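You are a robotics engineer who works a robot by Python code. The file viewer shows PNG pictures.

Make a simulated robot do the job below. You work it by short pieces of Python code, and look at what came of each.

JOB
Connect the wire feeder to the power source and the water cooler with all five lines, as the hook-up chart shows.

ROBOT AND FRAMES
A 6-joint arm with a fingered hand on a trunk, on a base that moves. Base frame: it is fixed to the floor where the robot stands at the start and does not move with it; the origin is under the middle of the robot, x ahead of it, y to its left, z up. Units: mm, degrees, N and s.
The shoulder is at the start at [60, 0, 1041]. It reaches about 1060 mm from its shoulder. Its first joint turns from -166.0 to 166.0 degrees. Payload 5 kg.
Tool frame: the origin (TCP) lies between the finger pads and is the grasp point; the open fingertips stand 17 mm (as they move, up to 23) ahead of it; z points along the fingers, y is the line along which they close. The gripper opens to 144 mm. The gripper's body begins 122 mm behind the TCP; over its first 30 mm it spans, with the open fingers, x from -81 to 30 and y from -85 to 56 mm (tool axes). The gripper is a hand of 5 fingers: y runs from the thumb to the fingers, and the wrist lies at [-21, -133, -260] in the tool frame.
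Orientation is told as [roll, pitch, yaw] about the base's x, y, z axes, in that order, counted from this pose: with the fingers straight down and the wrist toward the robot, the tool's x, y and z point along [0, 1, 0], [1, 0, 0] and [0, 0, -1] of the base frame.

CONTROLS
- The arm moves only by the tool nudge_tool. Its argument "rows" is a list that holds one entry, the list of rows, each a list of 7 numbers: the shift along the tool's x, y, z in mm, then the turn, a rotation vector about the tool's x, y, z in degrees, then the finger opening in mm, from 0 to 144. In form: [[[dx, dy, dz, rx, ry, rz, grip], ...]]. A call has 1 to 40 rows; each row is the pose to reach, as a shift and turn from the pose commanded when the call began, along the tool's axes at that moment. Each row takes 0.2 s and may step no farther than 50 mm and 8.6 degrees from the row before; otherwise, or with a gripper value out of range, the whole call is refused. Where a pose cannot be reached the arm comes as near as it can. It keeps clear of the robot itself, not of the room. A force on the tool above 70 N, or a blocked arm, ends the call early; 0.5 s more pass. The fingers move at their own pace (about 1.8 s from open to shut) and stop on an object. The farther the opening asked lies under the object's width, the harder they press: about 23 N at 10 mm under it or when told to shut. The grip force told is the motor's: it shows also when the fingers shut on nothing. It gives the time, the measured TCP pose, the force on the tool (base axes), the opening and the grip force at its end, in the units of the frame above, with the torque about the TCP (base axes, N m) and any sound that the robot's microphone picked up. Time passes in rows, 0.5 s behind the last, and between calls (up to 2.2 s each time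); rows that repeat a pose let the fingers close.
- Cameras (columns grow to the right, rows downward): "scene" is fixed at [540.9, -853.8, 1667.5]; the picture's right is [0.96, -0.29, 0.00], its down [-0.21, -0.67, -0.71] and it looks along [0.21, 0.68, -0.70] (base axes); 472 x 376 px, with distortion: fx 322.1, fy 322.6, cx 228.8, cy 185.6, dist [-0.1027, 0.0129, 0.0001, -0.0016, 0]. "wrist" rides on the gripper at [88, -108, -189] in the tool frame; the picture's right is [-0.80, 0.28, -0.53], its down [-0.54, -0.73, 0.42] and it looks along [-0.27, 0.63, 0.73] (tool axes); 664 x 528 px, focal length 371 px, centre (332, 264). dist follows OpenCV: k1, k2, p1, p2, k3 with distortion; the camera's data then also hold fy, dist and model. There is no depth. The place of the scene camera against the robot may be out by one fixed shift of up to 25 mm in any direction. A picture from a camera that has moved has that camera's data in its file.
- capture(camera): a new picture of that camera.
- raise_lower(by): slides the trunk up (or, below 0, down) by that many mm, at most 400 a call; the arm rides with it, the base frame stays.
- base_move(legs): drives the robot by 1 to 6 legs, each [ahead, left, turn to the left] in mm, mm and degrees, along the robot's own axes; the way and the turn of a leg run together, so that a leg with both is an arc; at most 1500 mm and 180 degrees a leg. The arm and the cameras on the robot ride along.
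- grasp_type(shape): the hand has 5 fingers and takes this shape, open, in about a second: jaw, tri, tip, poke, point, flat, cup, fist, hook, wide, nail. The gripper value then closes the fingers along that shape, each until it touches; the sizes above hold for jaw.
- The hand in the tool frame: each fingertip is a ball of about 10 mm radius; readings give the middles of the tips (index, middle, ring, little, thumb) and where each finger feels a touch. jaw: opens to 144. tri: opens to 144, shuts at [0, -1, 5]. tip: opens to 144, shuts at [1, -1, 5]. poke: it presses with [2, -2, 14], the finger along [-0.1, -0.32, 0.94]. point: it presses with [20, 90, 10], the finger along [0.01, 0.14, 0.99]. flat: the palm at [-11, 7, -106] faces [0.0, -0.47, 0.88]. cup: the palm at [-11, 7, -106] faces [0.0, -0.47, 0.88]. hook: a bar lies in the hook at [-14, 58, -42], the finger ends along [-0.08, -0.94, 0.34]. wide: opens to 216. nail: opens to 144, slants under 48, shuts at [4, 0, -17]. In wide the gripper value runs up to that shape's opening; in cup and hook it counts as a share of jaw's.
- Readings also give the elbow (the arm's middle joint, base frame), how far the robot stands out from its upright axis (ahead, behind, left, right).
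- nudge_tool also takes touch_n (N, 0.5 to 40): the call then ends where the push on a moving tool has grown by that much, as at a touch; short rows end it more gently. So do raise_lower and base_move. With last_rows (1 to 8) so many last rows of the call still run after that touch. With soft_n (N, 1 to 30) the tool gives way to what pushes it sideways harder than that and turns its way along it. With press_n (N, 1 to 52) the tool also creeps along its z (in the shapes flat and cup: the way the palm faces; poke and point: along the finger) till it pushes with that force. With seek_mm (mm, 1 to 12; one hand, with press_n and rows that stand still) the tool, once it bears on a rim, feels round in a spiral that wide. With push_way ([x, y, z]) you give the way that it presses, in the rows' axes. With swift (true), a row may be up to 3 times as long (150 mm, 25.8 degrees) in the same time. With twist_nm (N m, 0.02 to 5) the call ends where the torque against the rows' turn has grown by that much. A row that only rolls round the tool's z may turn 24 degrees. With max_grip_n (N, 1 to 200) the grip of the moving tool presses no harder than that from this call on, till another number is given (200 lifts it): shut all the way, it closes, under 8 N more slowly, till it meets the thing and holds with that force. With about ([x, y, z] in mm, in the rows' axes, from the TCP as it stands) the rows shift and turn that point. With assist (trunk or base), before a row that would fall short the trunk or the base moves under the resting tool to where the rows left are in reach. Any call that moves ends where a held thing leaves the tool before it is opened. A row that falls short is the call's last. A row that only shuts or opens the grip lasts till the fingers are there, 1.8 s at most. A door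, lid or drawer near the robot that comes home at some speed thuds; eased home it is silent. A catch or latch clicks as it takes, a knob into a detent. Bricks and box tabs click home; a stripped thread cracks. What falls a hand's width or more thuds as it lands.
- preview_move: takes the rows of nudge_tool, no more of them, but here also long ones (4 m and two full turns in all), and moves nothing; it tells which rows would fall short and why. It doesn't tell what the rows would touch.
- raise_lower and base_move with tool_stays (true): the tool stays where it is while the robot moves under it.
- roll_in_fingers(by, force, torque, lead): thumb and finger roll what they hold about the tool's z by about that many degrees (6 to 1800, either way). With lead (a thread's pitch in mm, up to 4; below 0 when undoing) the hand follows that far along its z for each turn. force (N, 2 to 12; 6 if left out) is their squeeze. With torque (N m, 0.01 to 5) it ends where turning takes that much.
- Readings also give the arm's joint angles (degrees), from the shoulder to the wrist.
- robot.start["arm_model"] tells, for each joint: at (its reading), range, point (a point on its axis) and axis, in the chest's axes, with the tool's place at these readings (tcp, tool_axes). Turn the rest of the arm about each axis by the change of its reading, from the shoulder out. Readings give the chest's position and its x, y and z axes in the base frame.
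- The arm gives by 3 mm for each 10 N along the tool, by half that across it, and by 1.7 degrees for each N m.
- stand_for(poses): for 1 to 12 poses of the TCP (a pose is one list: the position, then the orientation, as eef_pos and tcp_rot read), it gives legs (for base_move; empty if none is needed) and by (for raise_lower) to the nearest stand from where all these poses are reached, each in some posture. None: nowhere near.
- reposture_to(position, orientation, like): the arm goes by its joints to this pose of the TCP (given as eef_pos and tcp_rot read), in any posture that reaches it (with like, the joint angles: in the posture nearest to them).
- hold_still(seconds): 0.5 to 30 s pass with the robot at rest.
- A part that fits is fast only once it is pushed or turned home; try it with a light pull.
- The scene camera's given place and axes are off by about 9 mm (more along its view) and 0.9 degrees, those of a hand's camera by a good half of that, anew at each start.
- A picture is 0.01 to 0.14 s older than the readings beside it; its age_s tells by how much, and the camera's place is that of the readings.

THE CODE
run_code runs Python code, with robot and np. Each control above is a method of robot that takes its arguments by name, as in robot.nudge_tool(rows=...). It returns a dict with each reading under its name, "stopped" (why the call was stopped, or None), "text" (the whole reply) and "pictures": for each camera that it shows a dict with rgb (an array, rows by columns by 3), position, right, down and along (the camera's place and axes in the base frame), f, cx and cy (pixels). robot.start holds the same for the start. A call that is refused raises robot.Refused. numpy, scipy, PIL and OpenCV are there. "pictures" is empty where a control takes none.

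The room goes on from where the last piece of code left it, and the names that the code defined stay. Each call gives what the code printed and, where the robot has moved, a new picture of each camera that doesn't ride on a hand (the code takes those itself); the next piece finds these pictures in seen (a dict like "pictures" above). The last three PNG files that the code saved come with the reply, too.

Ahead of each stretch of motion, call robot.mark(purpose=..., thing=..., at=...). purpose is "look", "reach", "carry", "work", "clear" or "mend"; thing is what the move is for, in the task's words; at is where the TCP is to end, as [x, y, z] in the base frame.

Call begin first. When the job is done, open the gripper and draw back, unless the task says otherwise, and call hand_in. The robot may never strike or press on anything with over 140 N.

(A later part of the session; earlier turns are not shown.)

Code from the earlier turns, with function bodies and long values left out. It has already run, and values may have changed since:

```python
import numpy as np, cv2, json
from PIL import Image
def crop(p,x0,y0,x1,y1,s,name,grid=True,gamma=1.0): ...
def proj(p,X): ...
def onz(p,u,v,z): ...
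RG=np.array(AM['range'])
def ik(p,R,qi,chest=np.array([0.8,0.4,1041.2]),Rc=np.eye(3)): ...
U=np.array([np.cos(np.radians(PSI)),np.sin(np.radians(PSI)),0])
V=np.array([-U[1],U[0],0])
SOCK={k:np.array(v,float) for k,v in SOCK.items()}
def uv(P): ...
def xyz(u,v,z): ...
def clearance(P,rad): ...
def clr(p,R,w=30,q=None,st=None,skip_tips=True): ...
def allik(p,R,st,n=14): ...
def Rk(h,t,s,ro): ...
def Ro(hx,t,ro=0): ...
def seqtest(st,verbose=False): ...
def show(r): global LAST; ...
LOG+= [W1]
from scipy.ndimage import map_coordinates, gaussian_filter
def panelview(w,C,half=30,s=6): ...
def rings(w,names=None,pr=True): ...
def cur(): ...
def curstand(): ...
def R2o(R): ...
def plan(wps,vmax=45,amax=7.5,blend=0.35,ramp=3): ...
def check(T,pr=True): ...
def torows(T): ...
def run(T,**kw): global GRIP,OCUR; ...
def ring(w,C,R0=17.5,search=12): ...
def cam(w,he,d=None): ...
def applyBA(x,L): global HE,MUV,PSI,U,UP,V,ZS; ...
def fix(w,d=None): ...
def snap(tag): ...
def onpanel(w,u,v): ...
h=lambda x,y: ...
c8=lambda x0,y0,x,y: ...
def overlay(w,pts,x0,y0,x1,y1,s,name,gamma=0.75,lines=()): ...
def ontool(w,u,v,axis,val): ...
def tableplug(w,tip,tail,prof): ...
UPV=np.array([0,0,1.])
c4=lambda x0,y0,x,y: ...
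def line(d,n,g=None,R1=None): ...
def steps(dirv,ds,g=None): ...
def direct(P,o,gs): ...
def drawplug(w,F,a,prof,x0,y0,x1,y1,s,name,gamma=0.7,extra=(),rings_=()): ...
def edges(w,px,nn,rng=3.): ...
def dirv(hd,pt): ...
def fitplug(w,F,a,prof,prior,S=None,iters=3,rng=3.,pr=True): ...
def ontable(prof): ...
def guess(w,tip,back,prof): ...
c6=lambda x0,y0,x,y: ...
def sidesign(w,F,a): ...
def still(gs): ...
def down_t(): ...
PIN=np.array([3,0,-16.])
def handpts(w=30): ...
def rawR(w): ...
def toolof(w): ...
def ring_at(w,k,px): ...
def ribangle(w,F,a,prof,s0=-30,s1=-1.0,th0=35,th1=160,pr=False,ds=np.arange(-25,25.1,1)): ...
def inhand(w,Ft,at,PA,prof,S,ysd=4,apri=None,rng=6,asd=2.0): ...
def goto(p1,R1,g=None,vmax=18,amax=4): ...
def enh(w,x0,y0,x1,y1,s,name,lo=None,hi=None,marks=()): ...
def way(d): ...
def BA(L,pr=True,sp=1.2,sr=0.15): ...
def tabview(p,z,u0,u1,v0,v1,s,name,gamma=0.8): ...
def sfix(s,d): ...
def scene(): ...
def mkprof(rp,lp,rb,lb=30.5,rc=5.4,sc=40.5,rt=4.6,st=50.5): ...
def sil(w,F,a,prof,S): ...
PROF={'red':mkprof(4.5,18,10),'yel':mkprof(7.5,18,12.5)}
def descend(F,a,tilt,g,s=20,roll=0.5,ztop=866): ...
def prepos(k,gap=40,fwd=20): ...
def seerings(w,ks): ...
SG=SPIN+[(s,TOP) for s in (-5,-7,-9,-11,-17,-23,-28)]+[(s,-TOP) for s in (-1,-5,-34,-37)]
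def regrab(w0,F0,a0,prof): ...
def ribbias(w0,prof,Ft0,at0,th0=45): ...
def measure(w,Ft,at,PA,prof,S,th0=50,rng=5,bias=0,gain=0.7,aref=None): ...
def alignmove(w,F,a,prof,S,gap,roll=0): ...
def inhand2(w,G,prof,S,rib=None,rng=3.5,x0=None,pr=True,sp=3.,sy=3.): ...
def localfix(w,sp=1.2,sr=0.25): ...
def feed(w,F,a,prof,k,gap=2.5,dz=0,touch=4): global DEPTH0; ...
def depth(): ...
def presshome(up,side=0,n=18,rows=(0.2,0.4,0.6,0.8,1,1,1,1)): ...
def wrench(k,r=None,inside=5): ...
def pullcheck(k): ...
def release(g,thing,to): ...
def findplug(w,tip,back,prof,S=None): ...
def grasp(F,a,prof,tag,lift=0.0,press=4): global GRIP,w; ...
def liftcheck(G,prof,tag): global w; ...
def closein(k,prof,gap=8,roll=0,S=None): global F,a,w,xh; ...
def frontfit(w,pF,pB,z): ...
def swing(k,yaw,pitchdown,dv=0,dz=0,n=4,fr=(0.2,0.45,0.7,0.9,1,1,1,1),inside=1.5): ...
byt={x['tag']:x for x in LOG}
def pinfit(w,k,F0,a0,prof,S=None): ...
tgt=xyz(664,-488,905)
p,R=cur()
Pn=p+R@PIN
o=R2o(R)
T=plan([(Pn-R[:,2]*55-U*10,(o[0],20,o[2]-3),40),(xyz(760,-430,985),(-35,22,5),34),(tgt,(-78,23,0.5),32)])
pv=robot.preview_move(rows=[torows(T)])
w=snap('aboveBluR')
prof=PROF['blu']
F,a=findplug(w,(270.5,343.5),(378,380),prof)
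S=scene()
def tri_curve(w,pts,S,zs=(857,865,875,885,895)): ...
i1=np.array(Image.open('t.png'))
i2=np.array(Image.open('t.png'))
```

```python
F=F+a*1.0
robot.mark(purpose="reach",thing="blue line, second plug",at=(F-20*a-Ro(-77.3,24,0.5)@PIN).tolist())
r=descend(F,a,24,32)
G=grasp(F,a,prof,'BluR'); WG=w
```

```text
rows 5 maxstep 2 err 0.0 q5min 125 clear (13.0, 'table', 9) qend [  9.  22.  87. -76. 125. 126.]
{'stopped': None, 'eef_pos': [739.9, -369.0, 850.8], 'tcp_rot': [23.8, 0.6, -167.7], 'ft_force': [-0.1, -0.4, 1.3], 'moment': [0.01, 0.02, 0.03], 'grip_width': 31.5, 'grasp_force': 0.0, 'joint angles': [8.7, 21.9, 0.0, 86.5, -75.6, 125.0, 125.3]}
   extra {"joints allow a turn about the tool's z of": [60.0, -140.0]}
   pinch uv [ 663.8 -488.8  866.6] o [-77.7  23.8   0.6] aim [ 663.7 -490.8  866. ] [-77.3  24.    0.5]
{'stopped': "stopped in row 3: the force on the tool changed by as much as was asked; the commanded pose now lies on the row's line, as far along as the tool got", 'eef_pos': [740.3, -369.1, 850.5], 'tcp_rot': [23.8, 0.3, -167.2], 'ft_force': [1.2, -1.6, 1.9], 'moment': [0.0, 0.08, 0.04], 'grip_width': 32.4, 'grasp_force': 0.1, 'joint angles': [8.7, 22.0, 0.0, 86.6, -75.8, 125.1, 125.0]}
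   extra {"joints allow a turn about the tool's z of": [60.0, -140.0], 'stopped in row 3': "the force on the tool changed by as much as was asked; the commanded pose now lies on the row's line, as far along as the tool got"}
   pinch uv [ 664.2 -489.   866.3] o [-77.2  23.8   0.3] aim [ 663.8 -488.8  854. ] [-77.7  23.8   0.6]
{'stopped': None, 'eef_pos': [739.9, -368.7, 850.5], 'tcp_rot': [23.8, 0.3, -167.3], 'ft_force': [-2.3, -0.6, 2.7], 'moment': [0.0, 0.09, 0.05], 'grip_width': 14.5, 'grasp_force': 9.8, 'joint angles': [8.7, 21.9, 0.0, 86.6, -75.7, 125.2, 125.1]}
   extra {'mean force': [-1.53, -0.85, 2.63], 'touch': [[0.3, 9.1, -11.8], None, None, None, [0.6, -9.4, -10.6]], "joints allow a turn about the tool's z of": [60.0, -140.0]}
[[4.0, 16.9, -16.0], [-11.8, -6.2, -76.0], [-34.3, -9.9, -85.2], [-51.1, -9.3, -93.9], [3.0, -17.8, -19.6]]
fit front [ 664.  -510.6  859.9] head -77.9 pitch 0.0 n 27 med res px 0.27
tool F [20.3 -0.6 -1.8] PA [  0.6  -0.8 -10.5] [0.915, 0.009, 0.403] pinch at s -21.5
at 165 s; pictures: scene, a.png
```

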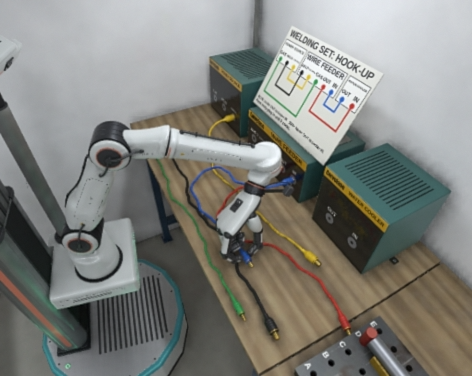

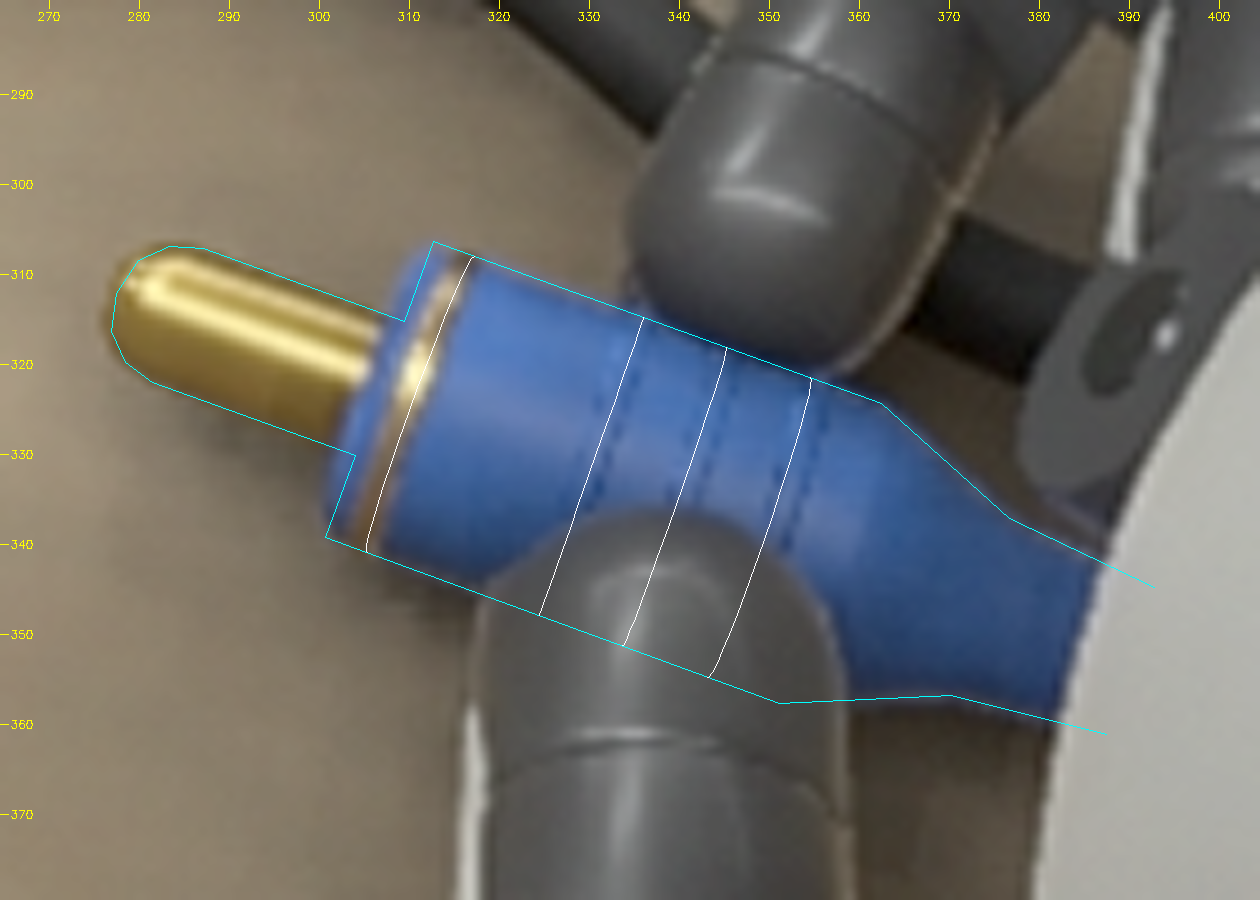

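```python
d=U*13-V*20+UPV*0.8
robot.mark(purpose="mend",thing="blue line, second plug",at=(cur()[0]+d-UPV*5.5).tolist())
T=steps(d,[0.3,0.7,1],g=0)+steps(d,[1],g=27)
r=run(T)
r=run(steps(-UPV,np.arange(1,9)*1.3),touch_n=3)
w=snap('down2BluR'); F,a=fitplug(w,F+d,a,prof,ontable(prof),S=SG,rng=5); p,R=toolof(w); print('pinch rel plug front (tool)',R.T@(p+R@PIN-F), uv(p+R@PIN))
drawplug(w,F,a,prof,265,280,405,380,9,'a.png')
```

```text
{'stopped': None, 'eef_pos': [756.6, -387.1, 850.5], 'tcp_rot': [23.8, 0.3, -167.4], 'ft_force': [0.1, 0.2, 0.9], 'moment': [0.0, 0.03, 0.01], 'grip_width': 27.1, 'grasp_force': 0.2, 'joint angles': [10.1, 24.9, 0.0, 82.3, -76.8, 125.7, 122.9]}
   extra {"joints allow a turn about the tool's z of": [60.0, -140.0]}
   pinch uv [ 677.1 -509.6  866.3] o [-77.4  23.8   0.3] aim [ 676.9 -508.5  867.1] [-77.3  23.8   0.3]
{'stopped': "stopped in row 6: the force on the tool changed by as much as was asked; the commanded pose now lies on the row's line, as far along as the tool got", 'eef_pos': [755.7, -385.5, 845.5], 'tcp_rot': [23.8, 0.3, -167.4], 'ft_force': [-0.2, 0.7, 0.2], 'moment': [-0.01, 0.01, -0.02], 'grip_width': 27.6, 'grasp_force': 0.0, 'joint angles': [10.1, 25.2, 0.0, 82.6, -76.2, 124.9, 123.8]}
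   extra {'touch': [None, None, None, None, [-2.2, -17.1, -6.3]], "joints allow a turn about the tool's z of": [60.0, -140.0], 'stopped in row 6': "the force on the tool changed by as much as was asked; the commanded pose now lies on the row's line, as far along as the tool got"}
   pinch uv [ 676.5 -507.8  861.3] o [-77.4  23.8   0.3] aim [ 677.1 -509.6  855.9] [-77.4  23.8   0.3]
numpy/_core/fromnumeric.py:3860: RuntimeWarning: Mean of empty slice.
  return _methods._mean(a, axis=axis, dtype=dtype,
numpy/_core/_methods.py:144: RuntimeWarning: invalid value encountered in scalar divide
  ret = ret.dtype.type(ret / rcount)
fit front [ 687.8 -795.3  859.9] head -91.2 pitch 0.0 n 0 med res px nan
pinch rel plug front (tool) [-262.1    0.5 -116.7] [ 675.  -508.6  861.1]
at 169 s; pictures: scene, a.png
```

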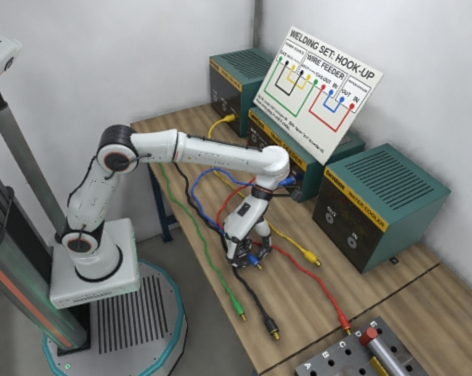

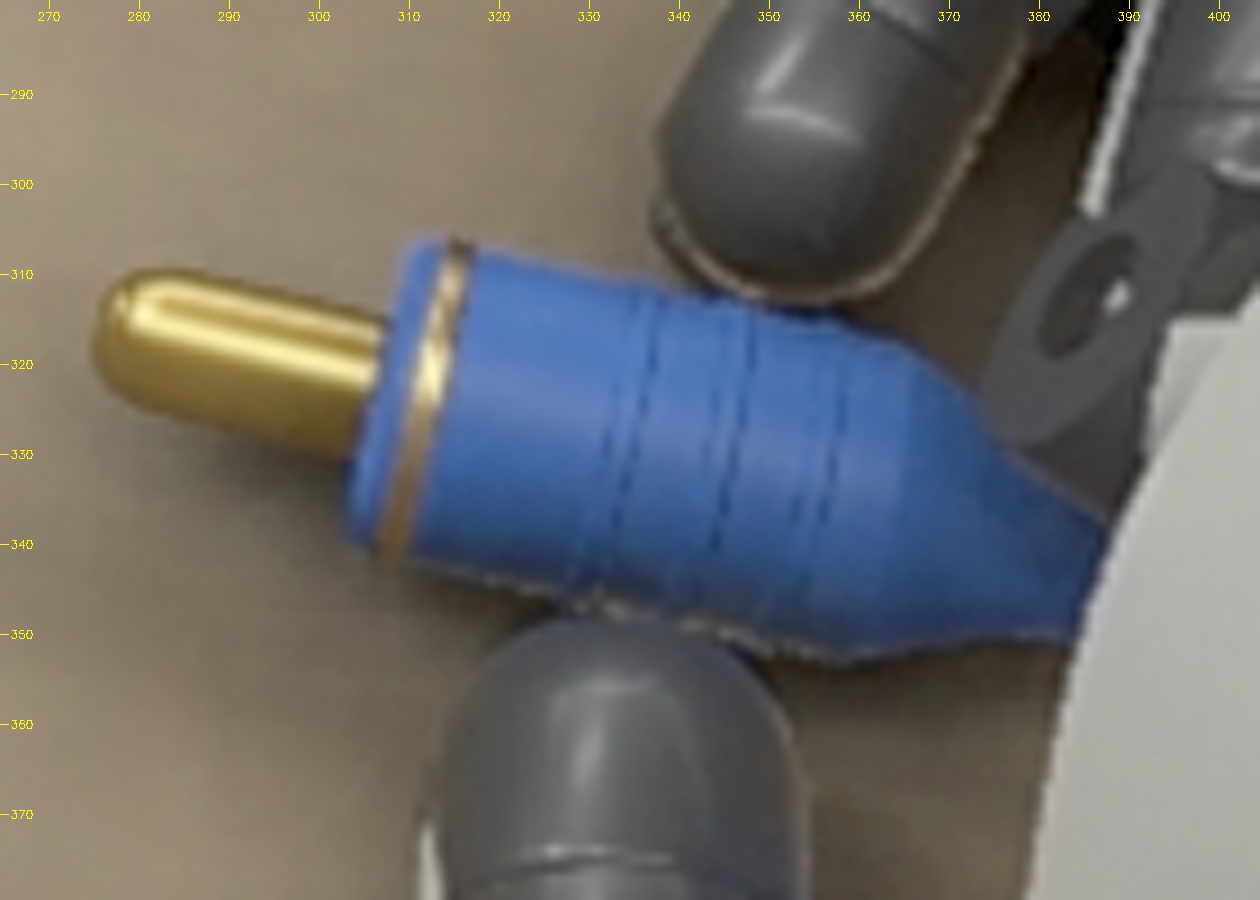

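```python
F,a=findplug(w,(275.2,318),(384,341),prof,S=SG); p,R=toolof(w)
HD=np.degrees(np.arctan2(a[1],a[0])); Pp=p+R@PIN; print('s',(Pp-F)@a,'lat',np.cross(a,Pp-F)[2],'HD',HD)
lat=np.cross(a,Pp-F)[2]; n=np.cross(UPV,a); pc,Rc=cur(); P=pc+Rc@PIN-n*lat+UPV*0.3
o=R2o(Rc); T=direct(P,(HD-1,o[1],o[2]),[26,24]); r=run(T)
G=grasp(F,a,prof,'BluR2'); WG=w
```

```text
fit front [ 679.1 -529.3  859.9] head -70.6 pitch -0.0 n 27 med res px 0.19
s -21.11958481112209 lat -0.6903398506401563 HD -70.57871466161306
{'stopped': 'stopped in row 2: the held thing left the tool; the commanded pose is now the measured one', 'eef_pos': [757.4, -386.2, 844.8], 'tcp_rot': [24.1, 0.6, -162.4], 'ft_force': [0.0, 0.1, 2.1], 'moment': [0.02, -0.03, 0.0], 'grip_width': 19.6, 'grasp_force': 8.6, 'joint angles': [9.4, 22.7, 0.0, 86.2, -75.0, 119.6, 124.3]}
   extra {'touch': [[4.3, 10.2, -16.6], None, None, None, [2.9, -9.2, -16.8]], "joints allow a turn about the tool's z of": [70.0, -140.0], 'stopped in row 2': 'the held thing left the tool; the commanded pose is now the measured one'}
   pinch uv [ 677.7 -508.8  860.6] o [-72.4  24.1   0.6] aim [ 677.2 -507.7  861.6] [-71.6  23.8   0.3]
{'stopped': None, 'eef_pos': [757.1, -386.2, 845.2], 'tcp_rot': [24.1, 0.7, -162.4], 'ft_force': [0.4, 1.4, 4.0], 'moment': [0.0, 0.01, 0.0], 'grip_width': 16.0, 'grasp_force': 9.9, 'joint angles': [9.5, 22.7, 0.0, 86.3, -75.0, 119.5, 124.3]}
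   extra {'mean force': [0.27, 0.58, 4.05], 'touch': [[3.9, 10.1, -15.9], None, None, None, [2.6, -10.1, -16.8]], "joints allow a turn about the tool's z of": [70.0, -140.0]}
[[4.7, 16.4, -16.5], [-11.6, -3.6, -82.9], [-35.7, -6.0, -92.8], [-52.4, -8.2, -100.0], [4.6, -18.1, -19.3]]
fit front [ 681.1 -529.   859.9] head -69.9 pitch -0.0 n 27 med res px 0.19
tool F [21.8 -2.1 -7. ] PA [  2.7  -1.2 -15.5] [0.913, -0.043, 0.407] pinch at s -20.9
at 171 s; pictures: scene, a.png
```

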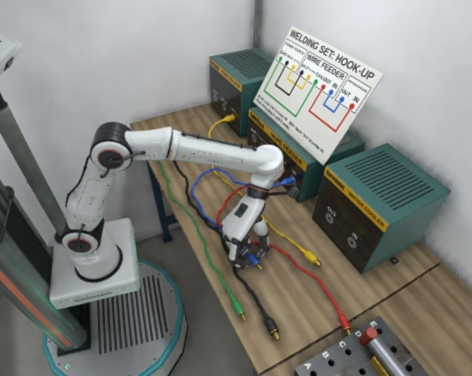

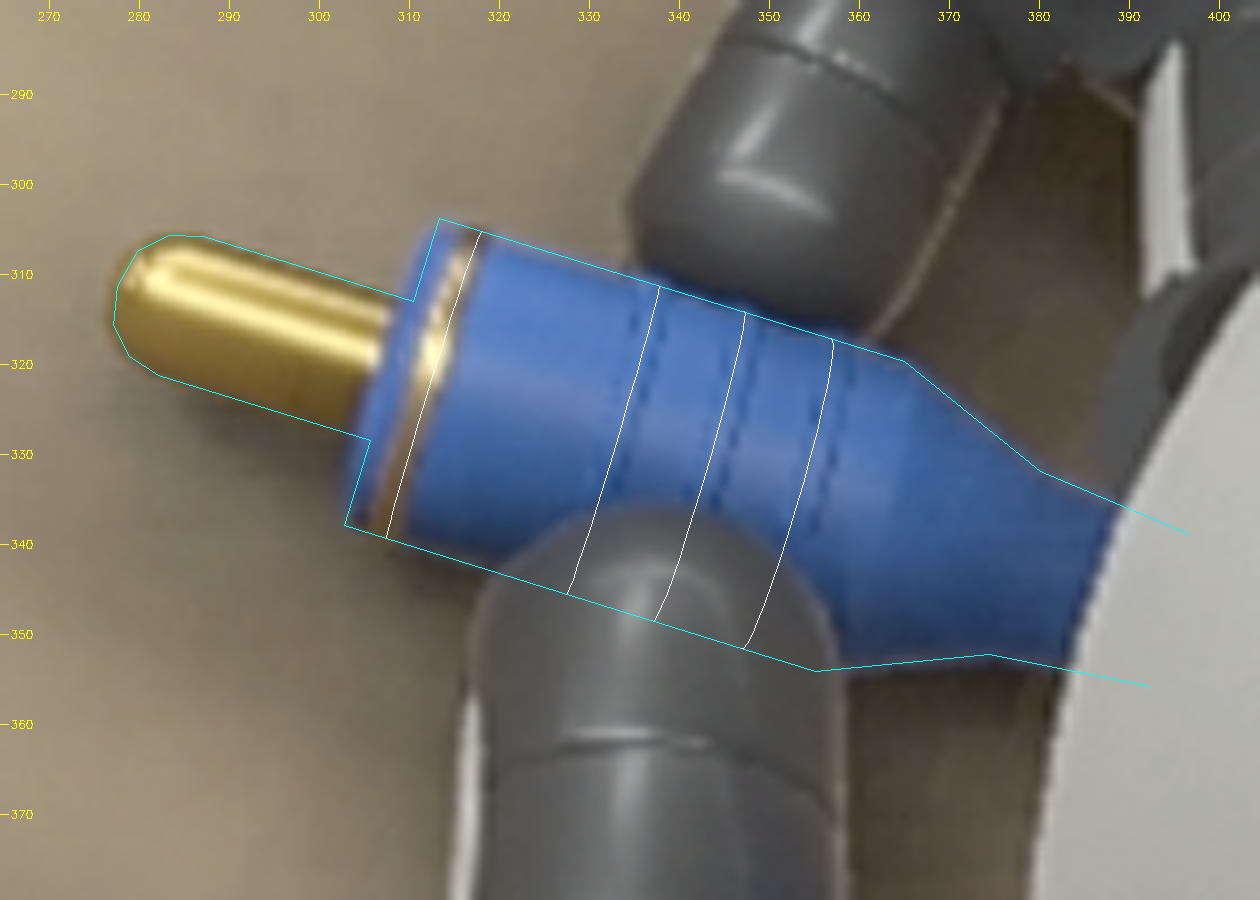

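```python
k='cOUT'; robot.mark(purpose="carry",thing="blue line plug to cooler OUT",at=(prepos(k)-Ro(12,26,22)@PIN).tolist())
r=run(steps(UPV*1.0-U*0.35,[3,10,20,30]),max_grip_n=200); w=snap('liftBluR'); F,a,xh=inhand2(w,G,prof,SG); crop(w,0,0,664,528,2,'a.png',gamma=0.7)
T=plan([(xyz(680,-550,965),(-55,24,4),0),(xyz(780,-570,975),(-12,25,14),0),(prepos(k),(12,26,22),0)],vmax=35,amax=6.5); check(T)
for o in ((12,26,22),(12,24,20),(12,26,30),(12,28,15)):
    Rr=Ro(*o); pp=SOCK[k]-U*20-Rr@PIN; q,e=ik(pp,Rr,np.array([15,20,0,75,-36,80,57.]),**curstand()); print(o,clr(pp,Rr,20,q,curstand()),np.round(q),round(e,1))
```

```text
{'stopped': None, 'eef_pos': [746.1, -387.5, 874.5], 'tcp_rot': [23.8, 0.7, -162.4], 'ft_force': [0.0, -0.1, -0.5], 'moment': [0.01, -0.05, 0.01], 'grip_width': 14.1, 'grasp_force': 10.2, 'joint angles': [9.8, 20.0, 0.0, 86.0, -77.2, 122.9, 120.3]}
   extra {'touch': [[3.1, 9.7, -14.9], None, None, None, [3.5, -9.0, -16.4]], "joints allow a turn about the tool's z of": [70.0, -130.0]}
   pinch uv [ 666.3 -508.2  890.3] o [-72.4  23.8   0.7] aim [ 666.8 -508.7  891. ] [-72.4  24.1   0.7]
in hand: axial,lat,out,yaw,pitch [ 0.1 -0.   1.1 -0.3 -0.7] | head -69.6 pitch -0.7 res 0.28
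rows 16 maxstep 7 err 0.0 q5min 65 clear (46.0, 'table', 9) qend [ 23.  19.  79. -20.  65.  52.]
(12, 26, 22) (11.0, 'cooler', 5) [ 20.  28.   0.  66. -23.  70.  53.] 0.0
(12, 24, 20) (11.0, 'cooler', 5) [ 19.  28.   0.  65. -26.  71.  53.] 0.0
(12, 26, 30) (11.0, 'cooler', 5) [ 22.  32.   0.  60. -18.  78.  47.] 0.0
(12, 28, 15) (12.0, 'cooler', 5) [ 18.  24.   0.  74. -28.  60.  62.] 0.0
at 172 s; pictures: scene, a.png
```

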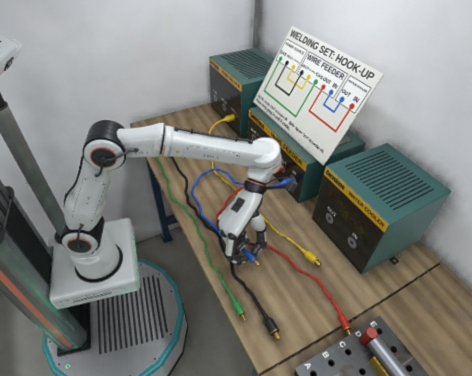

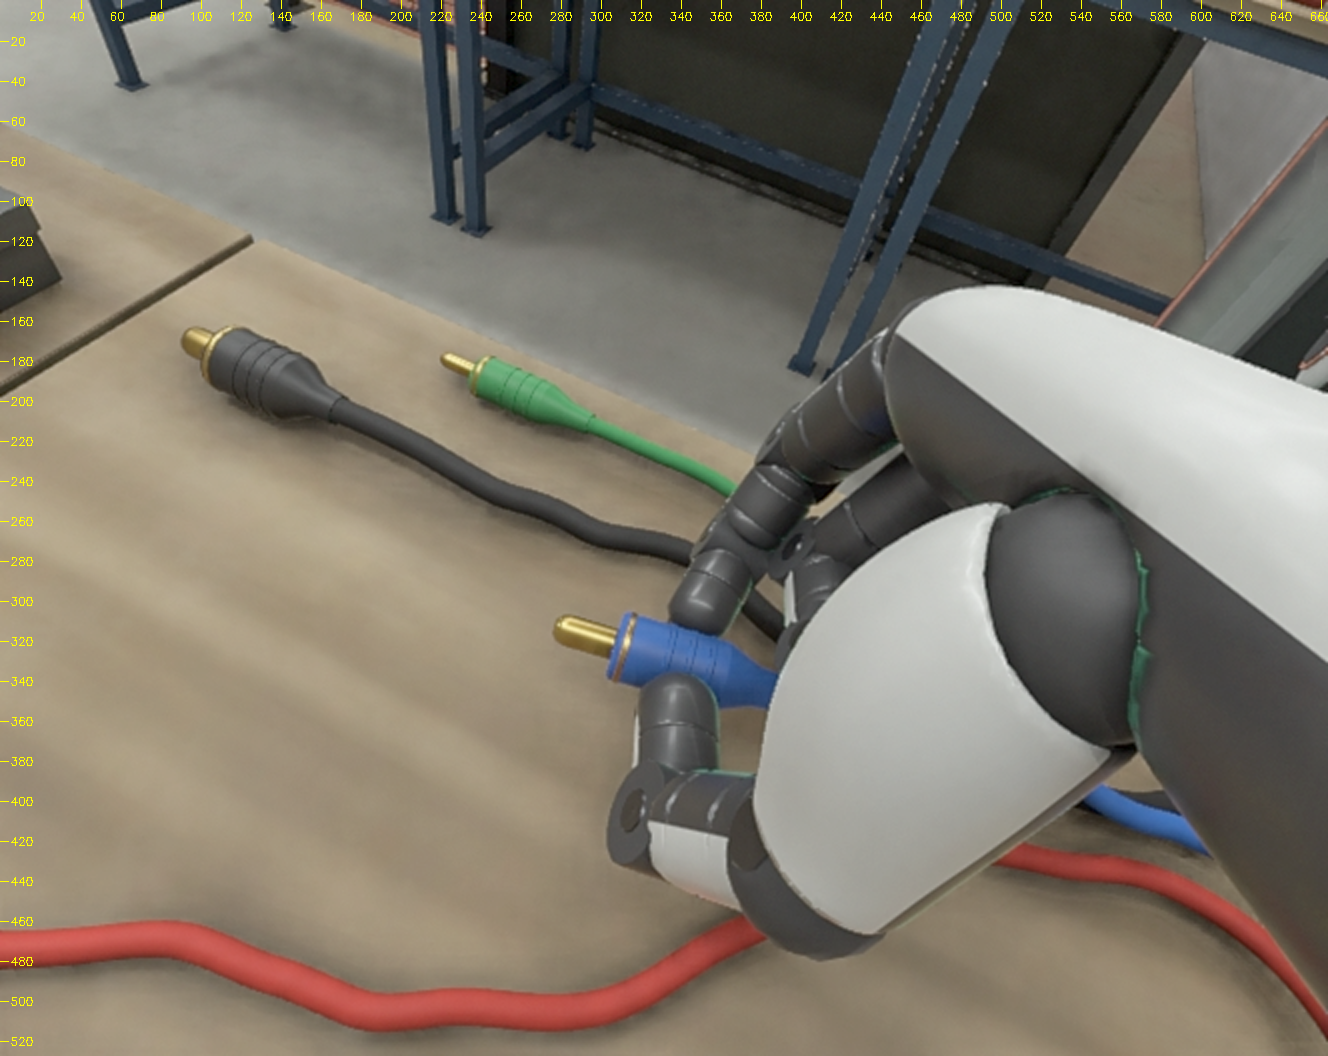

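```python
r=run(T); w=snap('preCOUT'); seerings(w,['cOUT','cIN']); 
if w['rings']: localfix(w)
F,a,xh=inhand2(w,G,prof,SG,x0=xh); print('tip rel',uv(F+18*a-SOCK[k]))
rb0=ribangle(WG,*[(toolof(WG)[0]+toolof(WG)[1]@G[0]),toolof(WG)[1]@G[1]],prof,th0=45,pr=True)[:2]; print('rib on table',rb0,'now',ribangle(w,F,a,prof,th0=45,pr=True)[:2])
drawplug(w,F,a,prof,180,200,420,400,5,'a.png',rings_=[SOCK['cOUT'],SOCK['cIN']])
```

```text
{'stopped': None, 'eef_pos': [935.2, -363.2, 905.6], 'tcp_rot': [25.8, 21.6, -78.1], 'ft_force': [0.4, 0.2, -1.1], 'moment': [0.01, -0.05, -0.03], 'grip_width': 13.3, 'grasp_force': 22.4, 'joint angles': [22.7, 18.8, 0.0, 79.2, -20.5, 64.5, 51.8]}
   extra {'touch': [[2.9, 10.3, -14.3], None, None, None, [3.7, -9.2, -15.0]], "joints allow a turn about the tool's z of": [50.0, -160.0]}
   pinch uv [ 853.3 -526.9  920.2] o [11.9 25.8 21.6] aim [ 852.1 -525.6  922.3] [12. 26. 22.]
  cOUT [217.  287.2] [ 930.1 -525.7  918.6] R 17.41 rms 0.07 n 72
  cIN [283.5 147.4] [ 930.1 -627.5  918.8] R 17.45 rms 0.09 n 72
picture pose fix [1.51, -0.61, 0.05, 0.11, 0.03, 0.01] cost 6.4
in hand: axial,lat,out,yaw,pitch [ 0.4 -0.1  1.6  1.2  0.3] | head 12.3 pitch 2.4 res 0.29
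tip rel [-37.2   0.8  -1.7]
[0.21, 0.22, 0.24, 0.26, 0.29, 0.32, 0.37, 0.43, 0.47, 0.48, 0.46, 0.41, 0.33, 0.23, 0.18, 0.16, 0.16]
[0.25, 0.28, 0.31, 0.34, 0.37, 0.4, 0.44, 0.49, 0.54, 0.57, 0.55, 0.48, 0.39, 0.35, 0.32, 0.28, 0.26]
rib on table (2.0, np.float64(0.48)) now (2.0, np.float64(0.57))
at 176 s; pictures: scene, a.png
```

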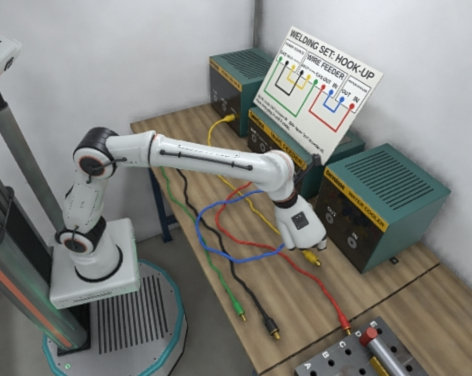

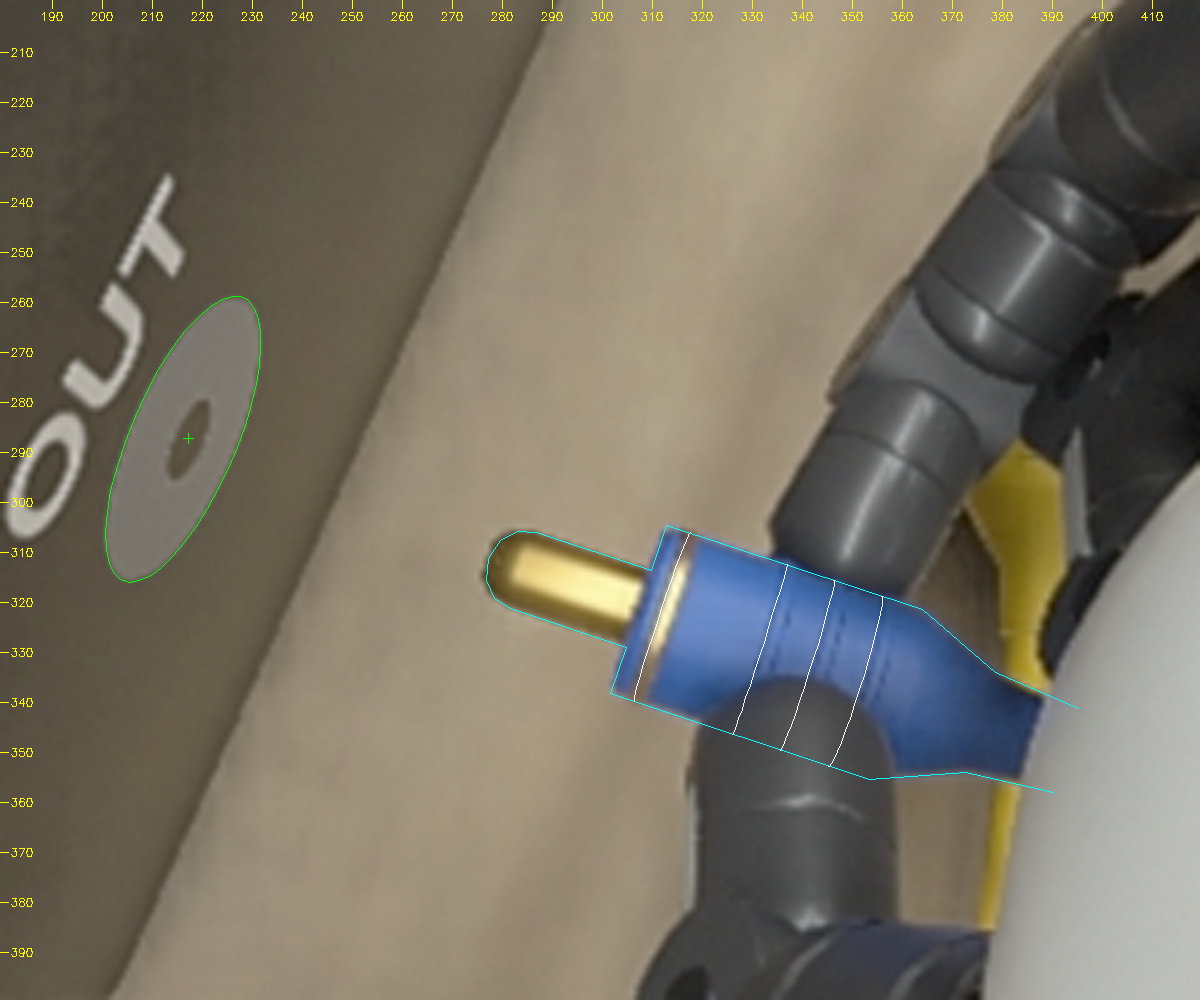

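```python
closein(k,prof,gap=8); print('rib',ribangle(w,F,a,prof,th0=45)[:2])
```

```text
tip now rel socket (u,v,z) [-37.2   0.8  -1.7] turn 3.3
rows 3 maxstep 4 err 0.0 q5min 66 clear (39.0, 'cooler', 1) qend [ 20.  25.  70. -27.  72.  55.]
final clearance (9.0, 'cooler', 1)
{'stopped': None, 'eef_pos': [961.3, -356.7, 909.0], 'tcp_rot': [23.5, 21.7, -80.9], 'ft_force': [0.5, -0.2, -1.3], 'moment': [0.0, -0.03, 0.01], 'grip_width': 13.3, 'grasp_force': 22.5, 'joint angles': [20.3, 24.0, 0.0, 70.7, -25.9, 71.1, 54.4]}
   extra {'touch': [[3.0, 10.1, -15.2], None, None, None, [3.7, -9.4, -14.9]], "joints allow a turn about the tool's z of": [40.0, -150.0]}
   pinch uv [ 880.5 -524.9  923.7] o [ 9.1 23.5 21.7] aim [ 882.4 -526.1  923.5] [ 8.7 23.2 21.6]
in hand: axial,lat,out,yaw,pitch [ 0.  -0.   1.6  1.1  0.2] | head 10.5 pitch 0.1 res 0.39
tip rel socket [-12.4   2.7   0.3]
rib (3.0, np.float64(0.54))
at 177 s; pictures: scene, b.png
```

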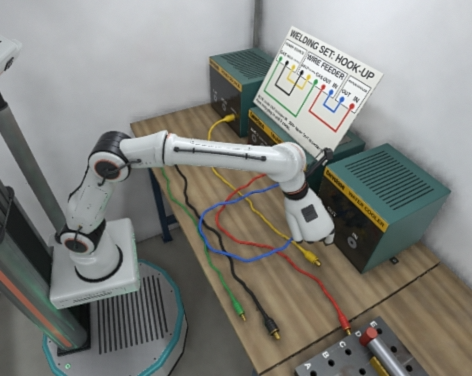

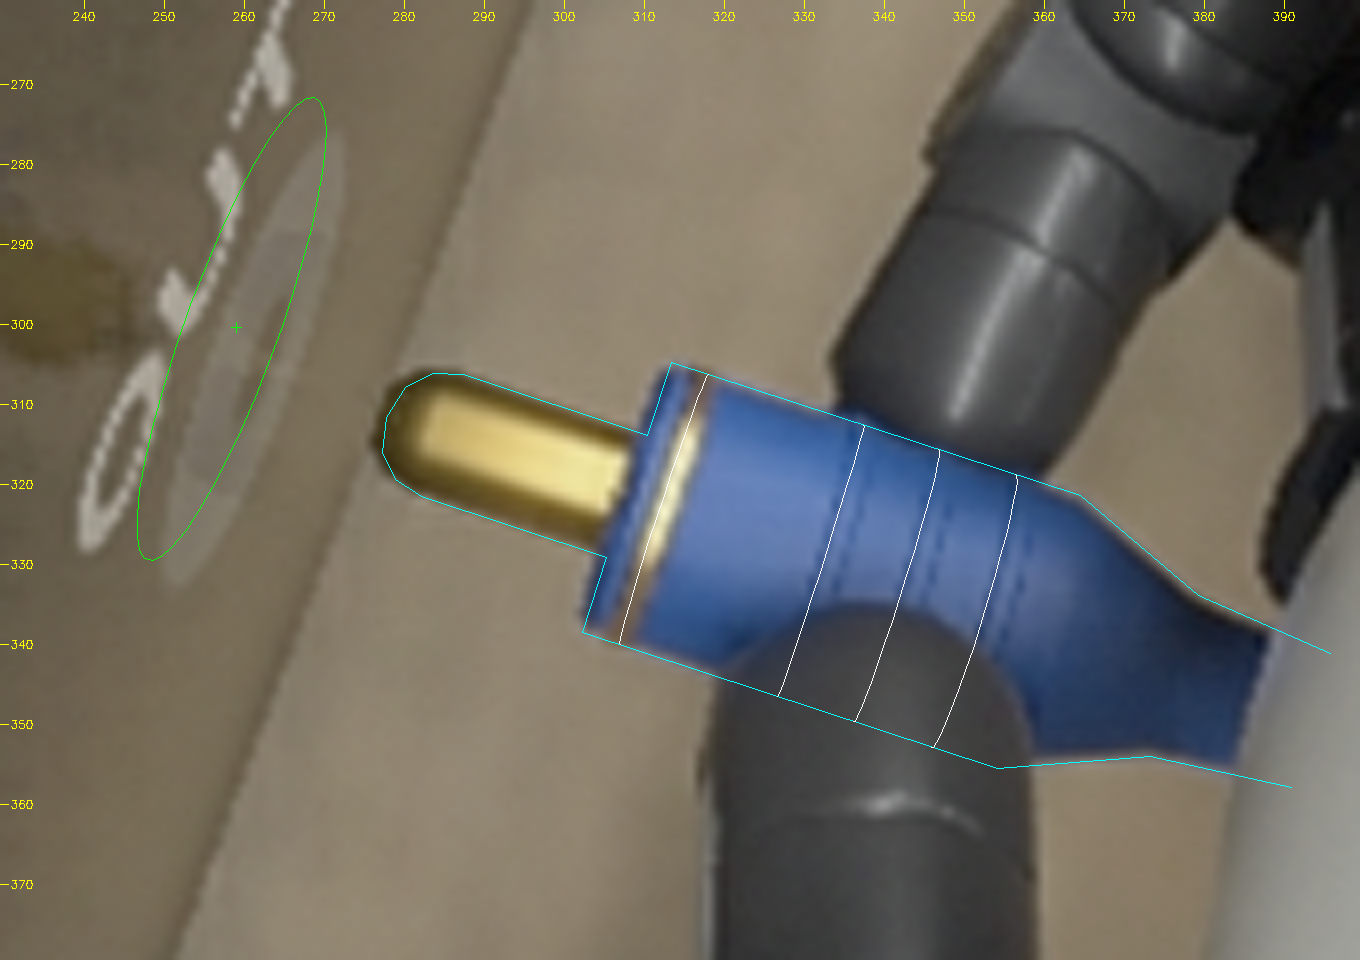

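```python
def ringmatch(w,k,apply=True,rng=6):
    C=SOCK[k]; rgb=w['rgb'].astype(float); ft=np.log(rgb[...,2]+8)*1.0-0.6*np.log(rgb[...,0]+8); ft=gaussian_filter(ft,0.5)
    th=np.linspace(0,2*np.pi,72,endpoint=False); circ=np.outer(np.cos(th),V)+np.outer(np.sin(th),UPV)
    q=proj(w,C+17.2*circ); tg=np.roll(q,-1,0)-np.roll(q,1,0); ln=np.linalg.norm(tg,axis=1); nn=np.c_[tg[:,1],-tg[:,0]]/ln[:,None]; nn*=np.sign(((q-q.mean(0))*nn).sum(1))[:,None]
    best=(-9,)
    for du in np.arange(-rng,rng+.1,0.25):
        for dv in np.arange(-rng,rng+.1,0.25):
            cam0=dict(w); cam0['position']=w['position']+U*du+V*dv; q=proj(cam0,C+17.2*circ)
            a_=map_coordinates(ft,(q-1.2*nn)[:,::-1].T,order=1); b_=map_coordinates(ft,(q+1.2*nn)[:,::-1].T,order=1)
            sc=np.clip(a_-b_,-0.04,0.07).mean()
            if sc>best[0]: best=(sc,du,dv)
    print('ring match score %.3f shift u %.2f v %.2f'%best)
    if apply: w['position']=w['position']+U*best[1]+V*best[2]
    return best
b=ringmatch(w,k); print(proj(w,SOCK[k]))
F,a,xh=inhand2(w,G,prof,SG[4:],rng=2.5,x0=xh); print('tip rel socket',uv(F+a*prof[0,0]-SOCK[k]))
drawplug(w,F,a,prof,230,260,400,380,8,'b.png',rings_=[SOCK[k]])
```

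```text
ring match score 0.070 shift u 2.25 v -2.00
[261.4 304.9]
in hand: axial,lat,out,yaw,pitch [ 0.  -0.   1.6  1.1  0.2] | head 10.5 pitch 0.1 res 0.39
tip rel socket [-10.2   0.7   0.3]
at 177 s; pictures: b.png
```

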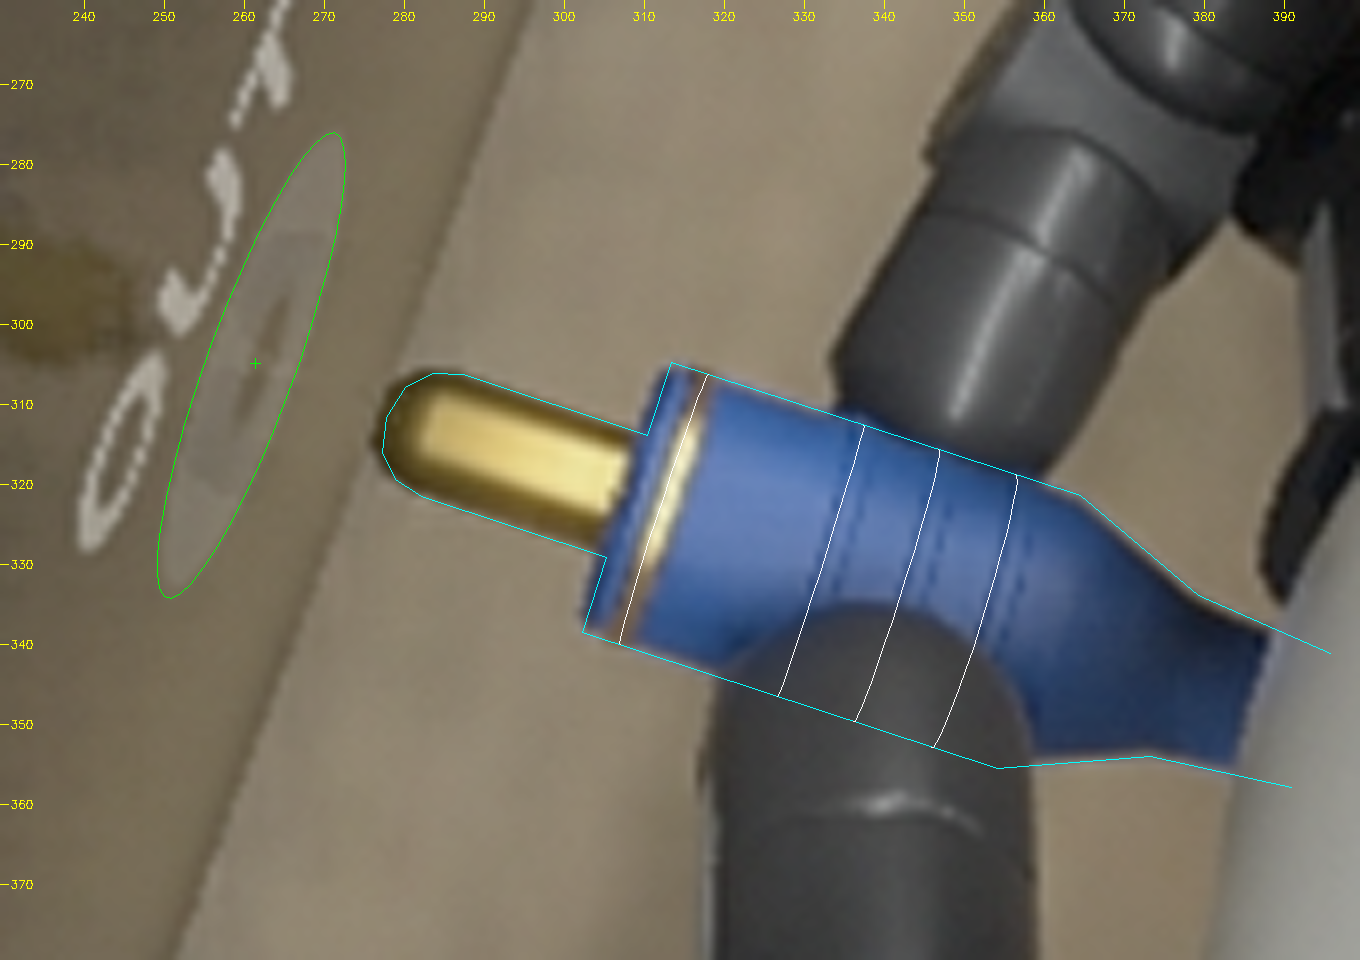

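```python
robot.mark(purpose="work",thing="blue line plug into cooler OUT",at=(cur()[0]+U*27).tolist())
r=feed(w,F,a,prof,k,touch=5); wrench(k); w=snap('feed'+k); crop(w,230,260,400,380,8,'a.png',gamma=0.6)
```

```text
tip now rel socket (u,v,z) [-10.2   0.7   0.3] turn 0.5
{'stopped': "stopped in row 8: the force on the tool changed by as much as was asked; the commanded pose now lies on the row's line, as far along as the tool got", 'eef_pos': [976.0, -354.0, 909.3], 'tcp_rot': [23.6, 21.6, -81.4], 'ft_force': [-1.8, -1.1, 0.5], 'moment': [0.02, -0.03, 0.03], 'grip_width': 13.4, 'grasp_force': 22.7, 'joint angles': [19.5, 26.5, 0.0, 67.0, -26.8, 72.6, 55.1]}
   extra {'touch': [[2.9, 10.0, -15.1], None, None, None, [4.1, -9.2, -14.1]], "joints allow a turn about the tool's z of": [30.0, -150.0], 'stopped in row 8': "the force on the tool changed by as much as was asked; the commanded pose now lies on the row's line, as far along as the tool got"}
   pinch uv [ 895.4 -524.8  924. ] o [ 8.6 23.6 21.6] aim [ 909.1 -525.3  923.5] [ 8.6 23.3 21.7]
depth 4.7
F uvz [-2.  -0.8  0.5] M about hole uvz (N mm) [ 8. 10. 71.]
at 179 s; pictures: scene, a.png
```

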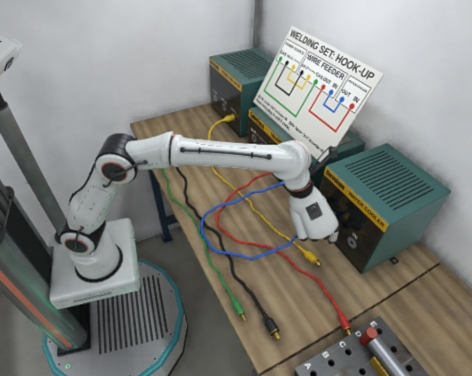

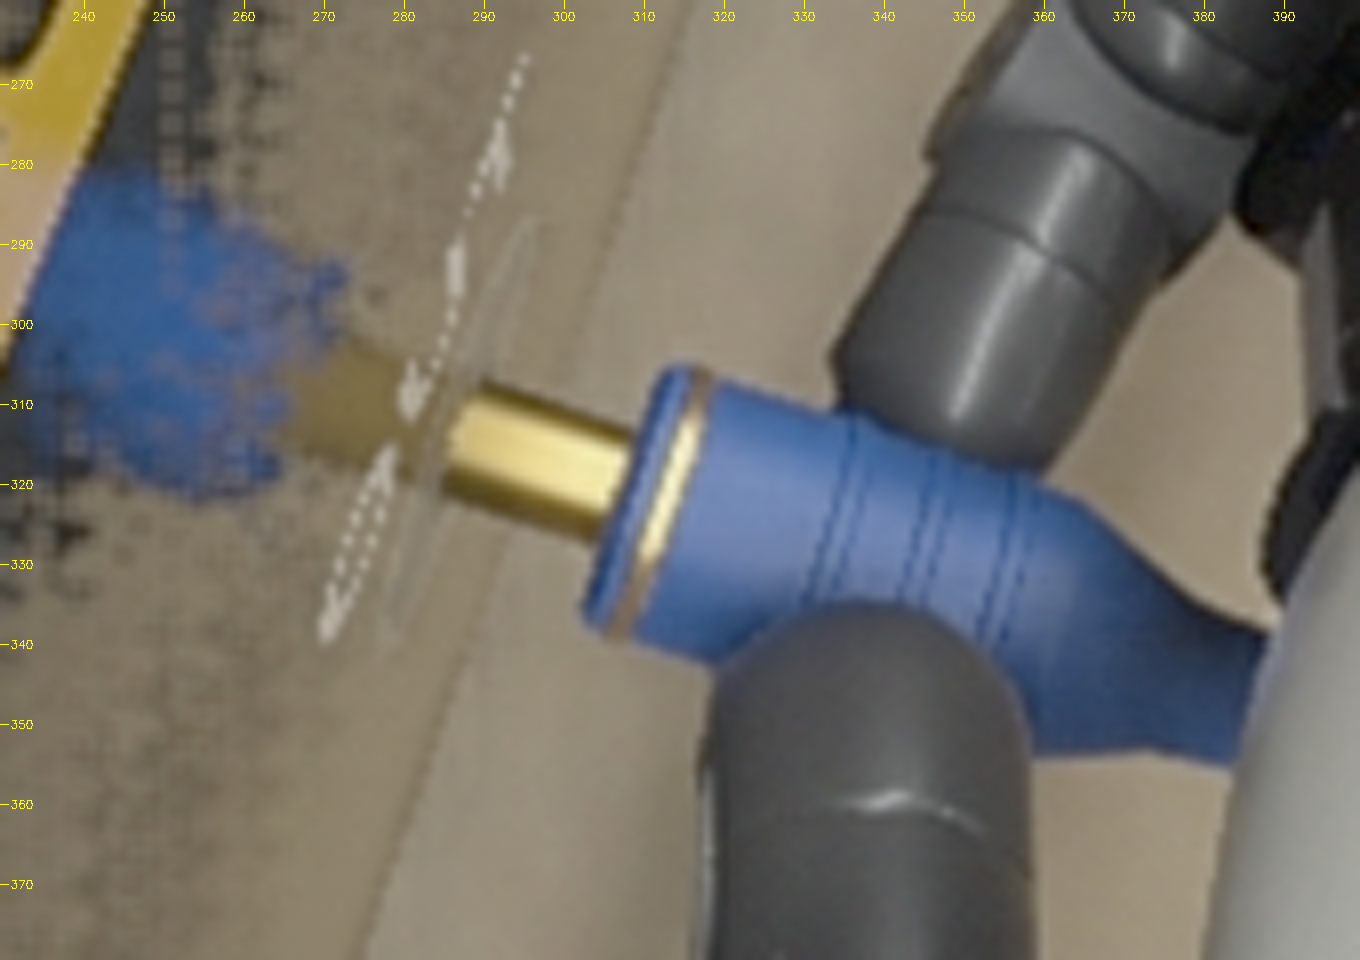

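```python
RAMP=(0.15,0.3,0.45,0.55,0.65,0.75,0.85,0.95,1,1,1,1,1)
r=presshome(4,1.5,n=22,rows=RAMP); wrench(k); w=snap('home'+k); crop(w,230,260,400,380,8,'a.png',gamma=0.6)
```

```text
{'stopped': None, 'eef_pos': [991.2, -352.0, 914.2], 'tcp_rot': [23.7, 21.9, -81.6], 'ft_force': [-17.8, -3.3, -0.3], 'moment': [-0.04, -0.19, -0.07], 'grip_width': 13.5, 'grasp_force': 23.4, 'joint angles': [18.7, 29.4, 0.0, 62.3, -28.0, 75.1, 55.2]}
   extra {'mean force': [-13.63, -2.7, -0.54], 'touch': [[1.9, 10.3, -11.9], None, None, None, [2.1, -9.0, -14.3]], "joints allow a turn about the tool's z of": [20.0, -140.0], 'heard': 'snap'}
moved [15.3 -0.7  4.9] force uvz [-18.1  -0.1  -0.3] depth 20.0 heard snap
F uvz [-18.1  -0.1  -0.3] M about hole uvz (N mm) [-75. -39.  41.]
at 182 s; pictures: scene, a.png
```

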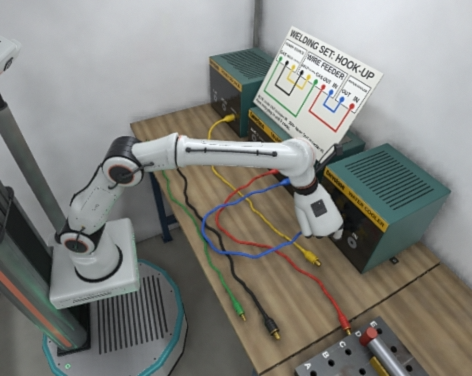

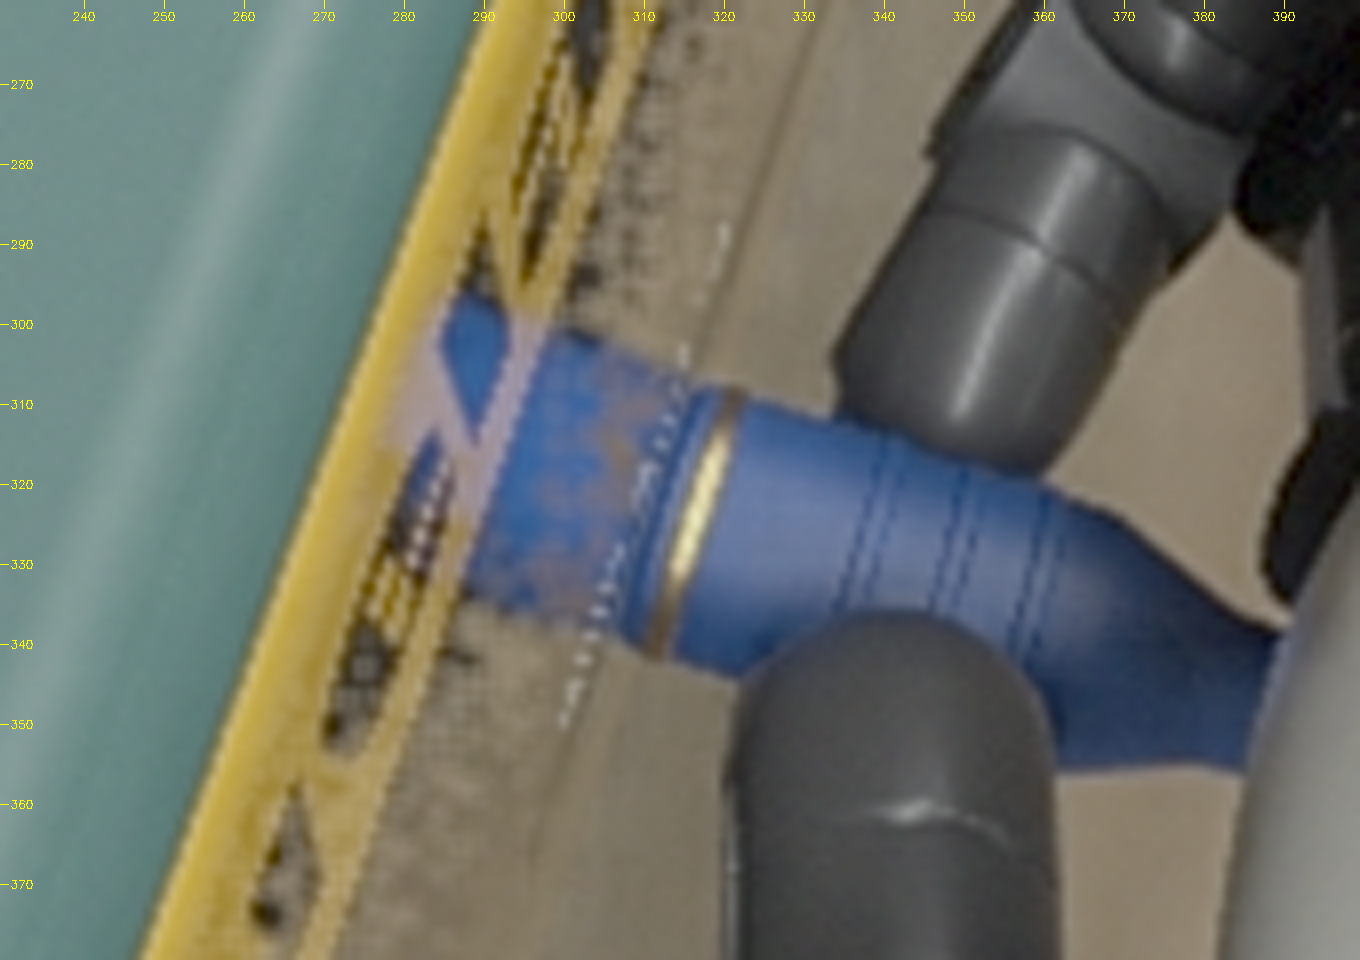

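```python
r=pullcheck(k); print('depth',depth(),r.get('heard'))
w=snap('pull'+k); crop(w,230,260,400,380,8,'a.png',gamma=0.6)
S=scene(); tabview(S,857,500,960,-850,400,1.2,'b.png')
```

```text
{'stopped': None, 'eef_pos': [986.6, -351.3, 913.3], 'tcp_rot': [23.5, 21.8, -81.1], 'ft_force': [7.6, -0.3, 0.8], 'moment': [-0.03, 0.08, 0.14], 'grip_width': 12.7, 'grasp_force': 23.3, 'joint angles': [18.9, 28.2, 0.0, 64.0, -27.5, 74.3, 54.8]}
   extra {'mean force': [6.27, -1.12, 0.39], 'touch': [[3.5, 9.7, -14.4], None, None, None, [5.0, -9.6, -12.6]], "joints allow a turn about the tool's z of": [30.0, -150.0]}
   pinch uv [ 906.3 -524.   928. ] o [ 8.9 23.5 21.8] aim [ 899.4 -525.6  928.7] [ 8.4 23.7 21.9]
pull: moved [-4.4  1.5 -0.9] mean force uvz [ 6.  -2.2  0.4]
depth 15.7 None
at 183 s; pictures: scene, a.png, b.png
```

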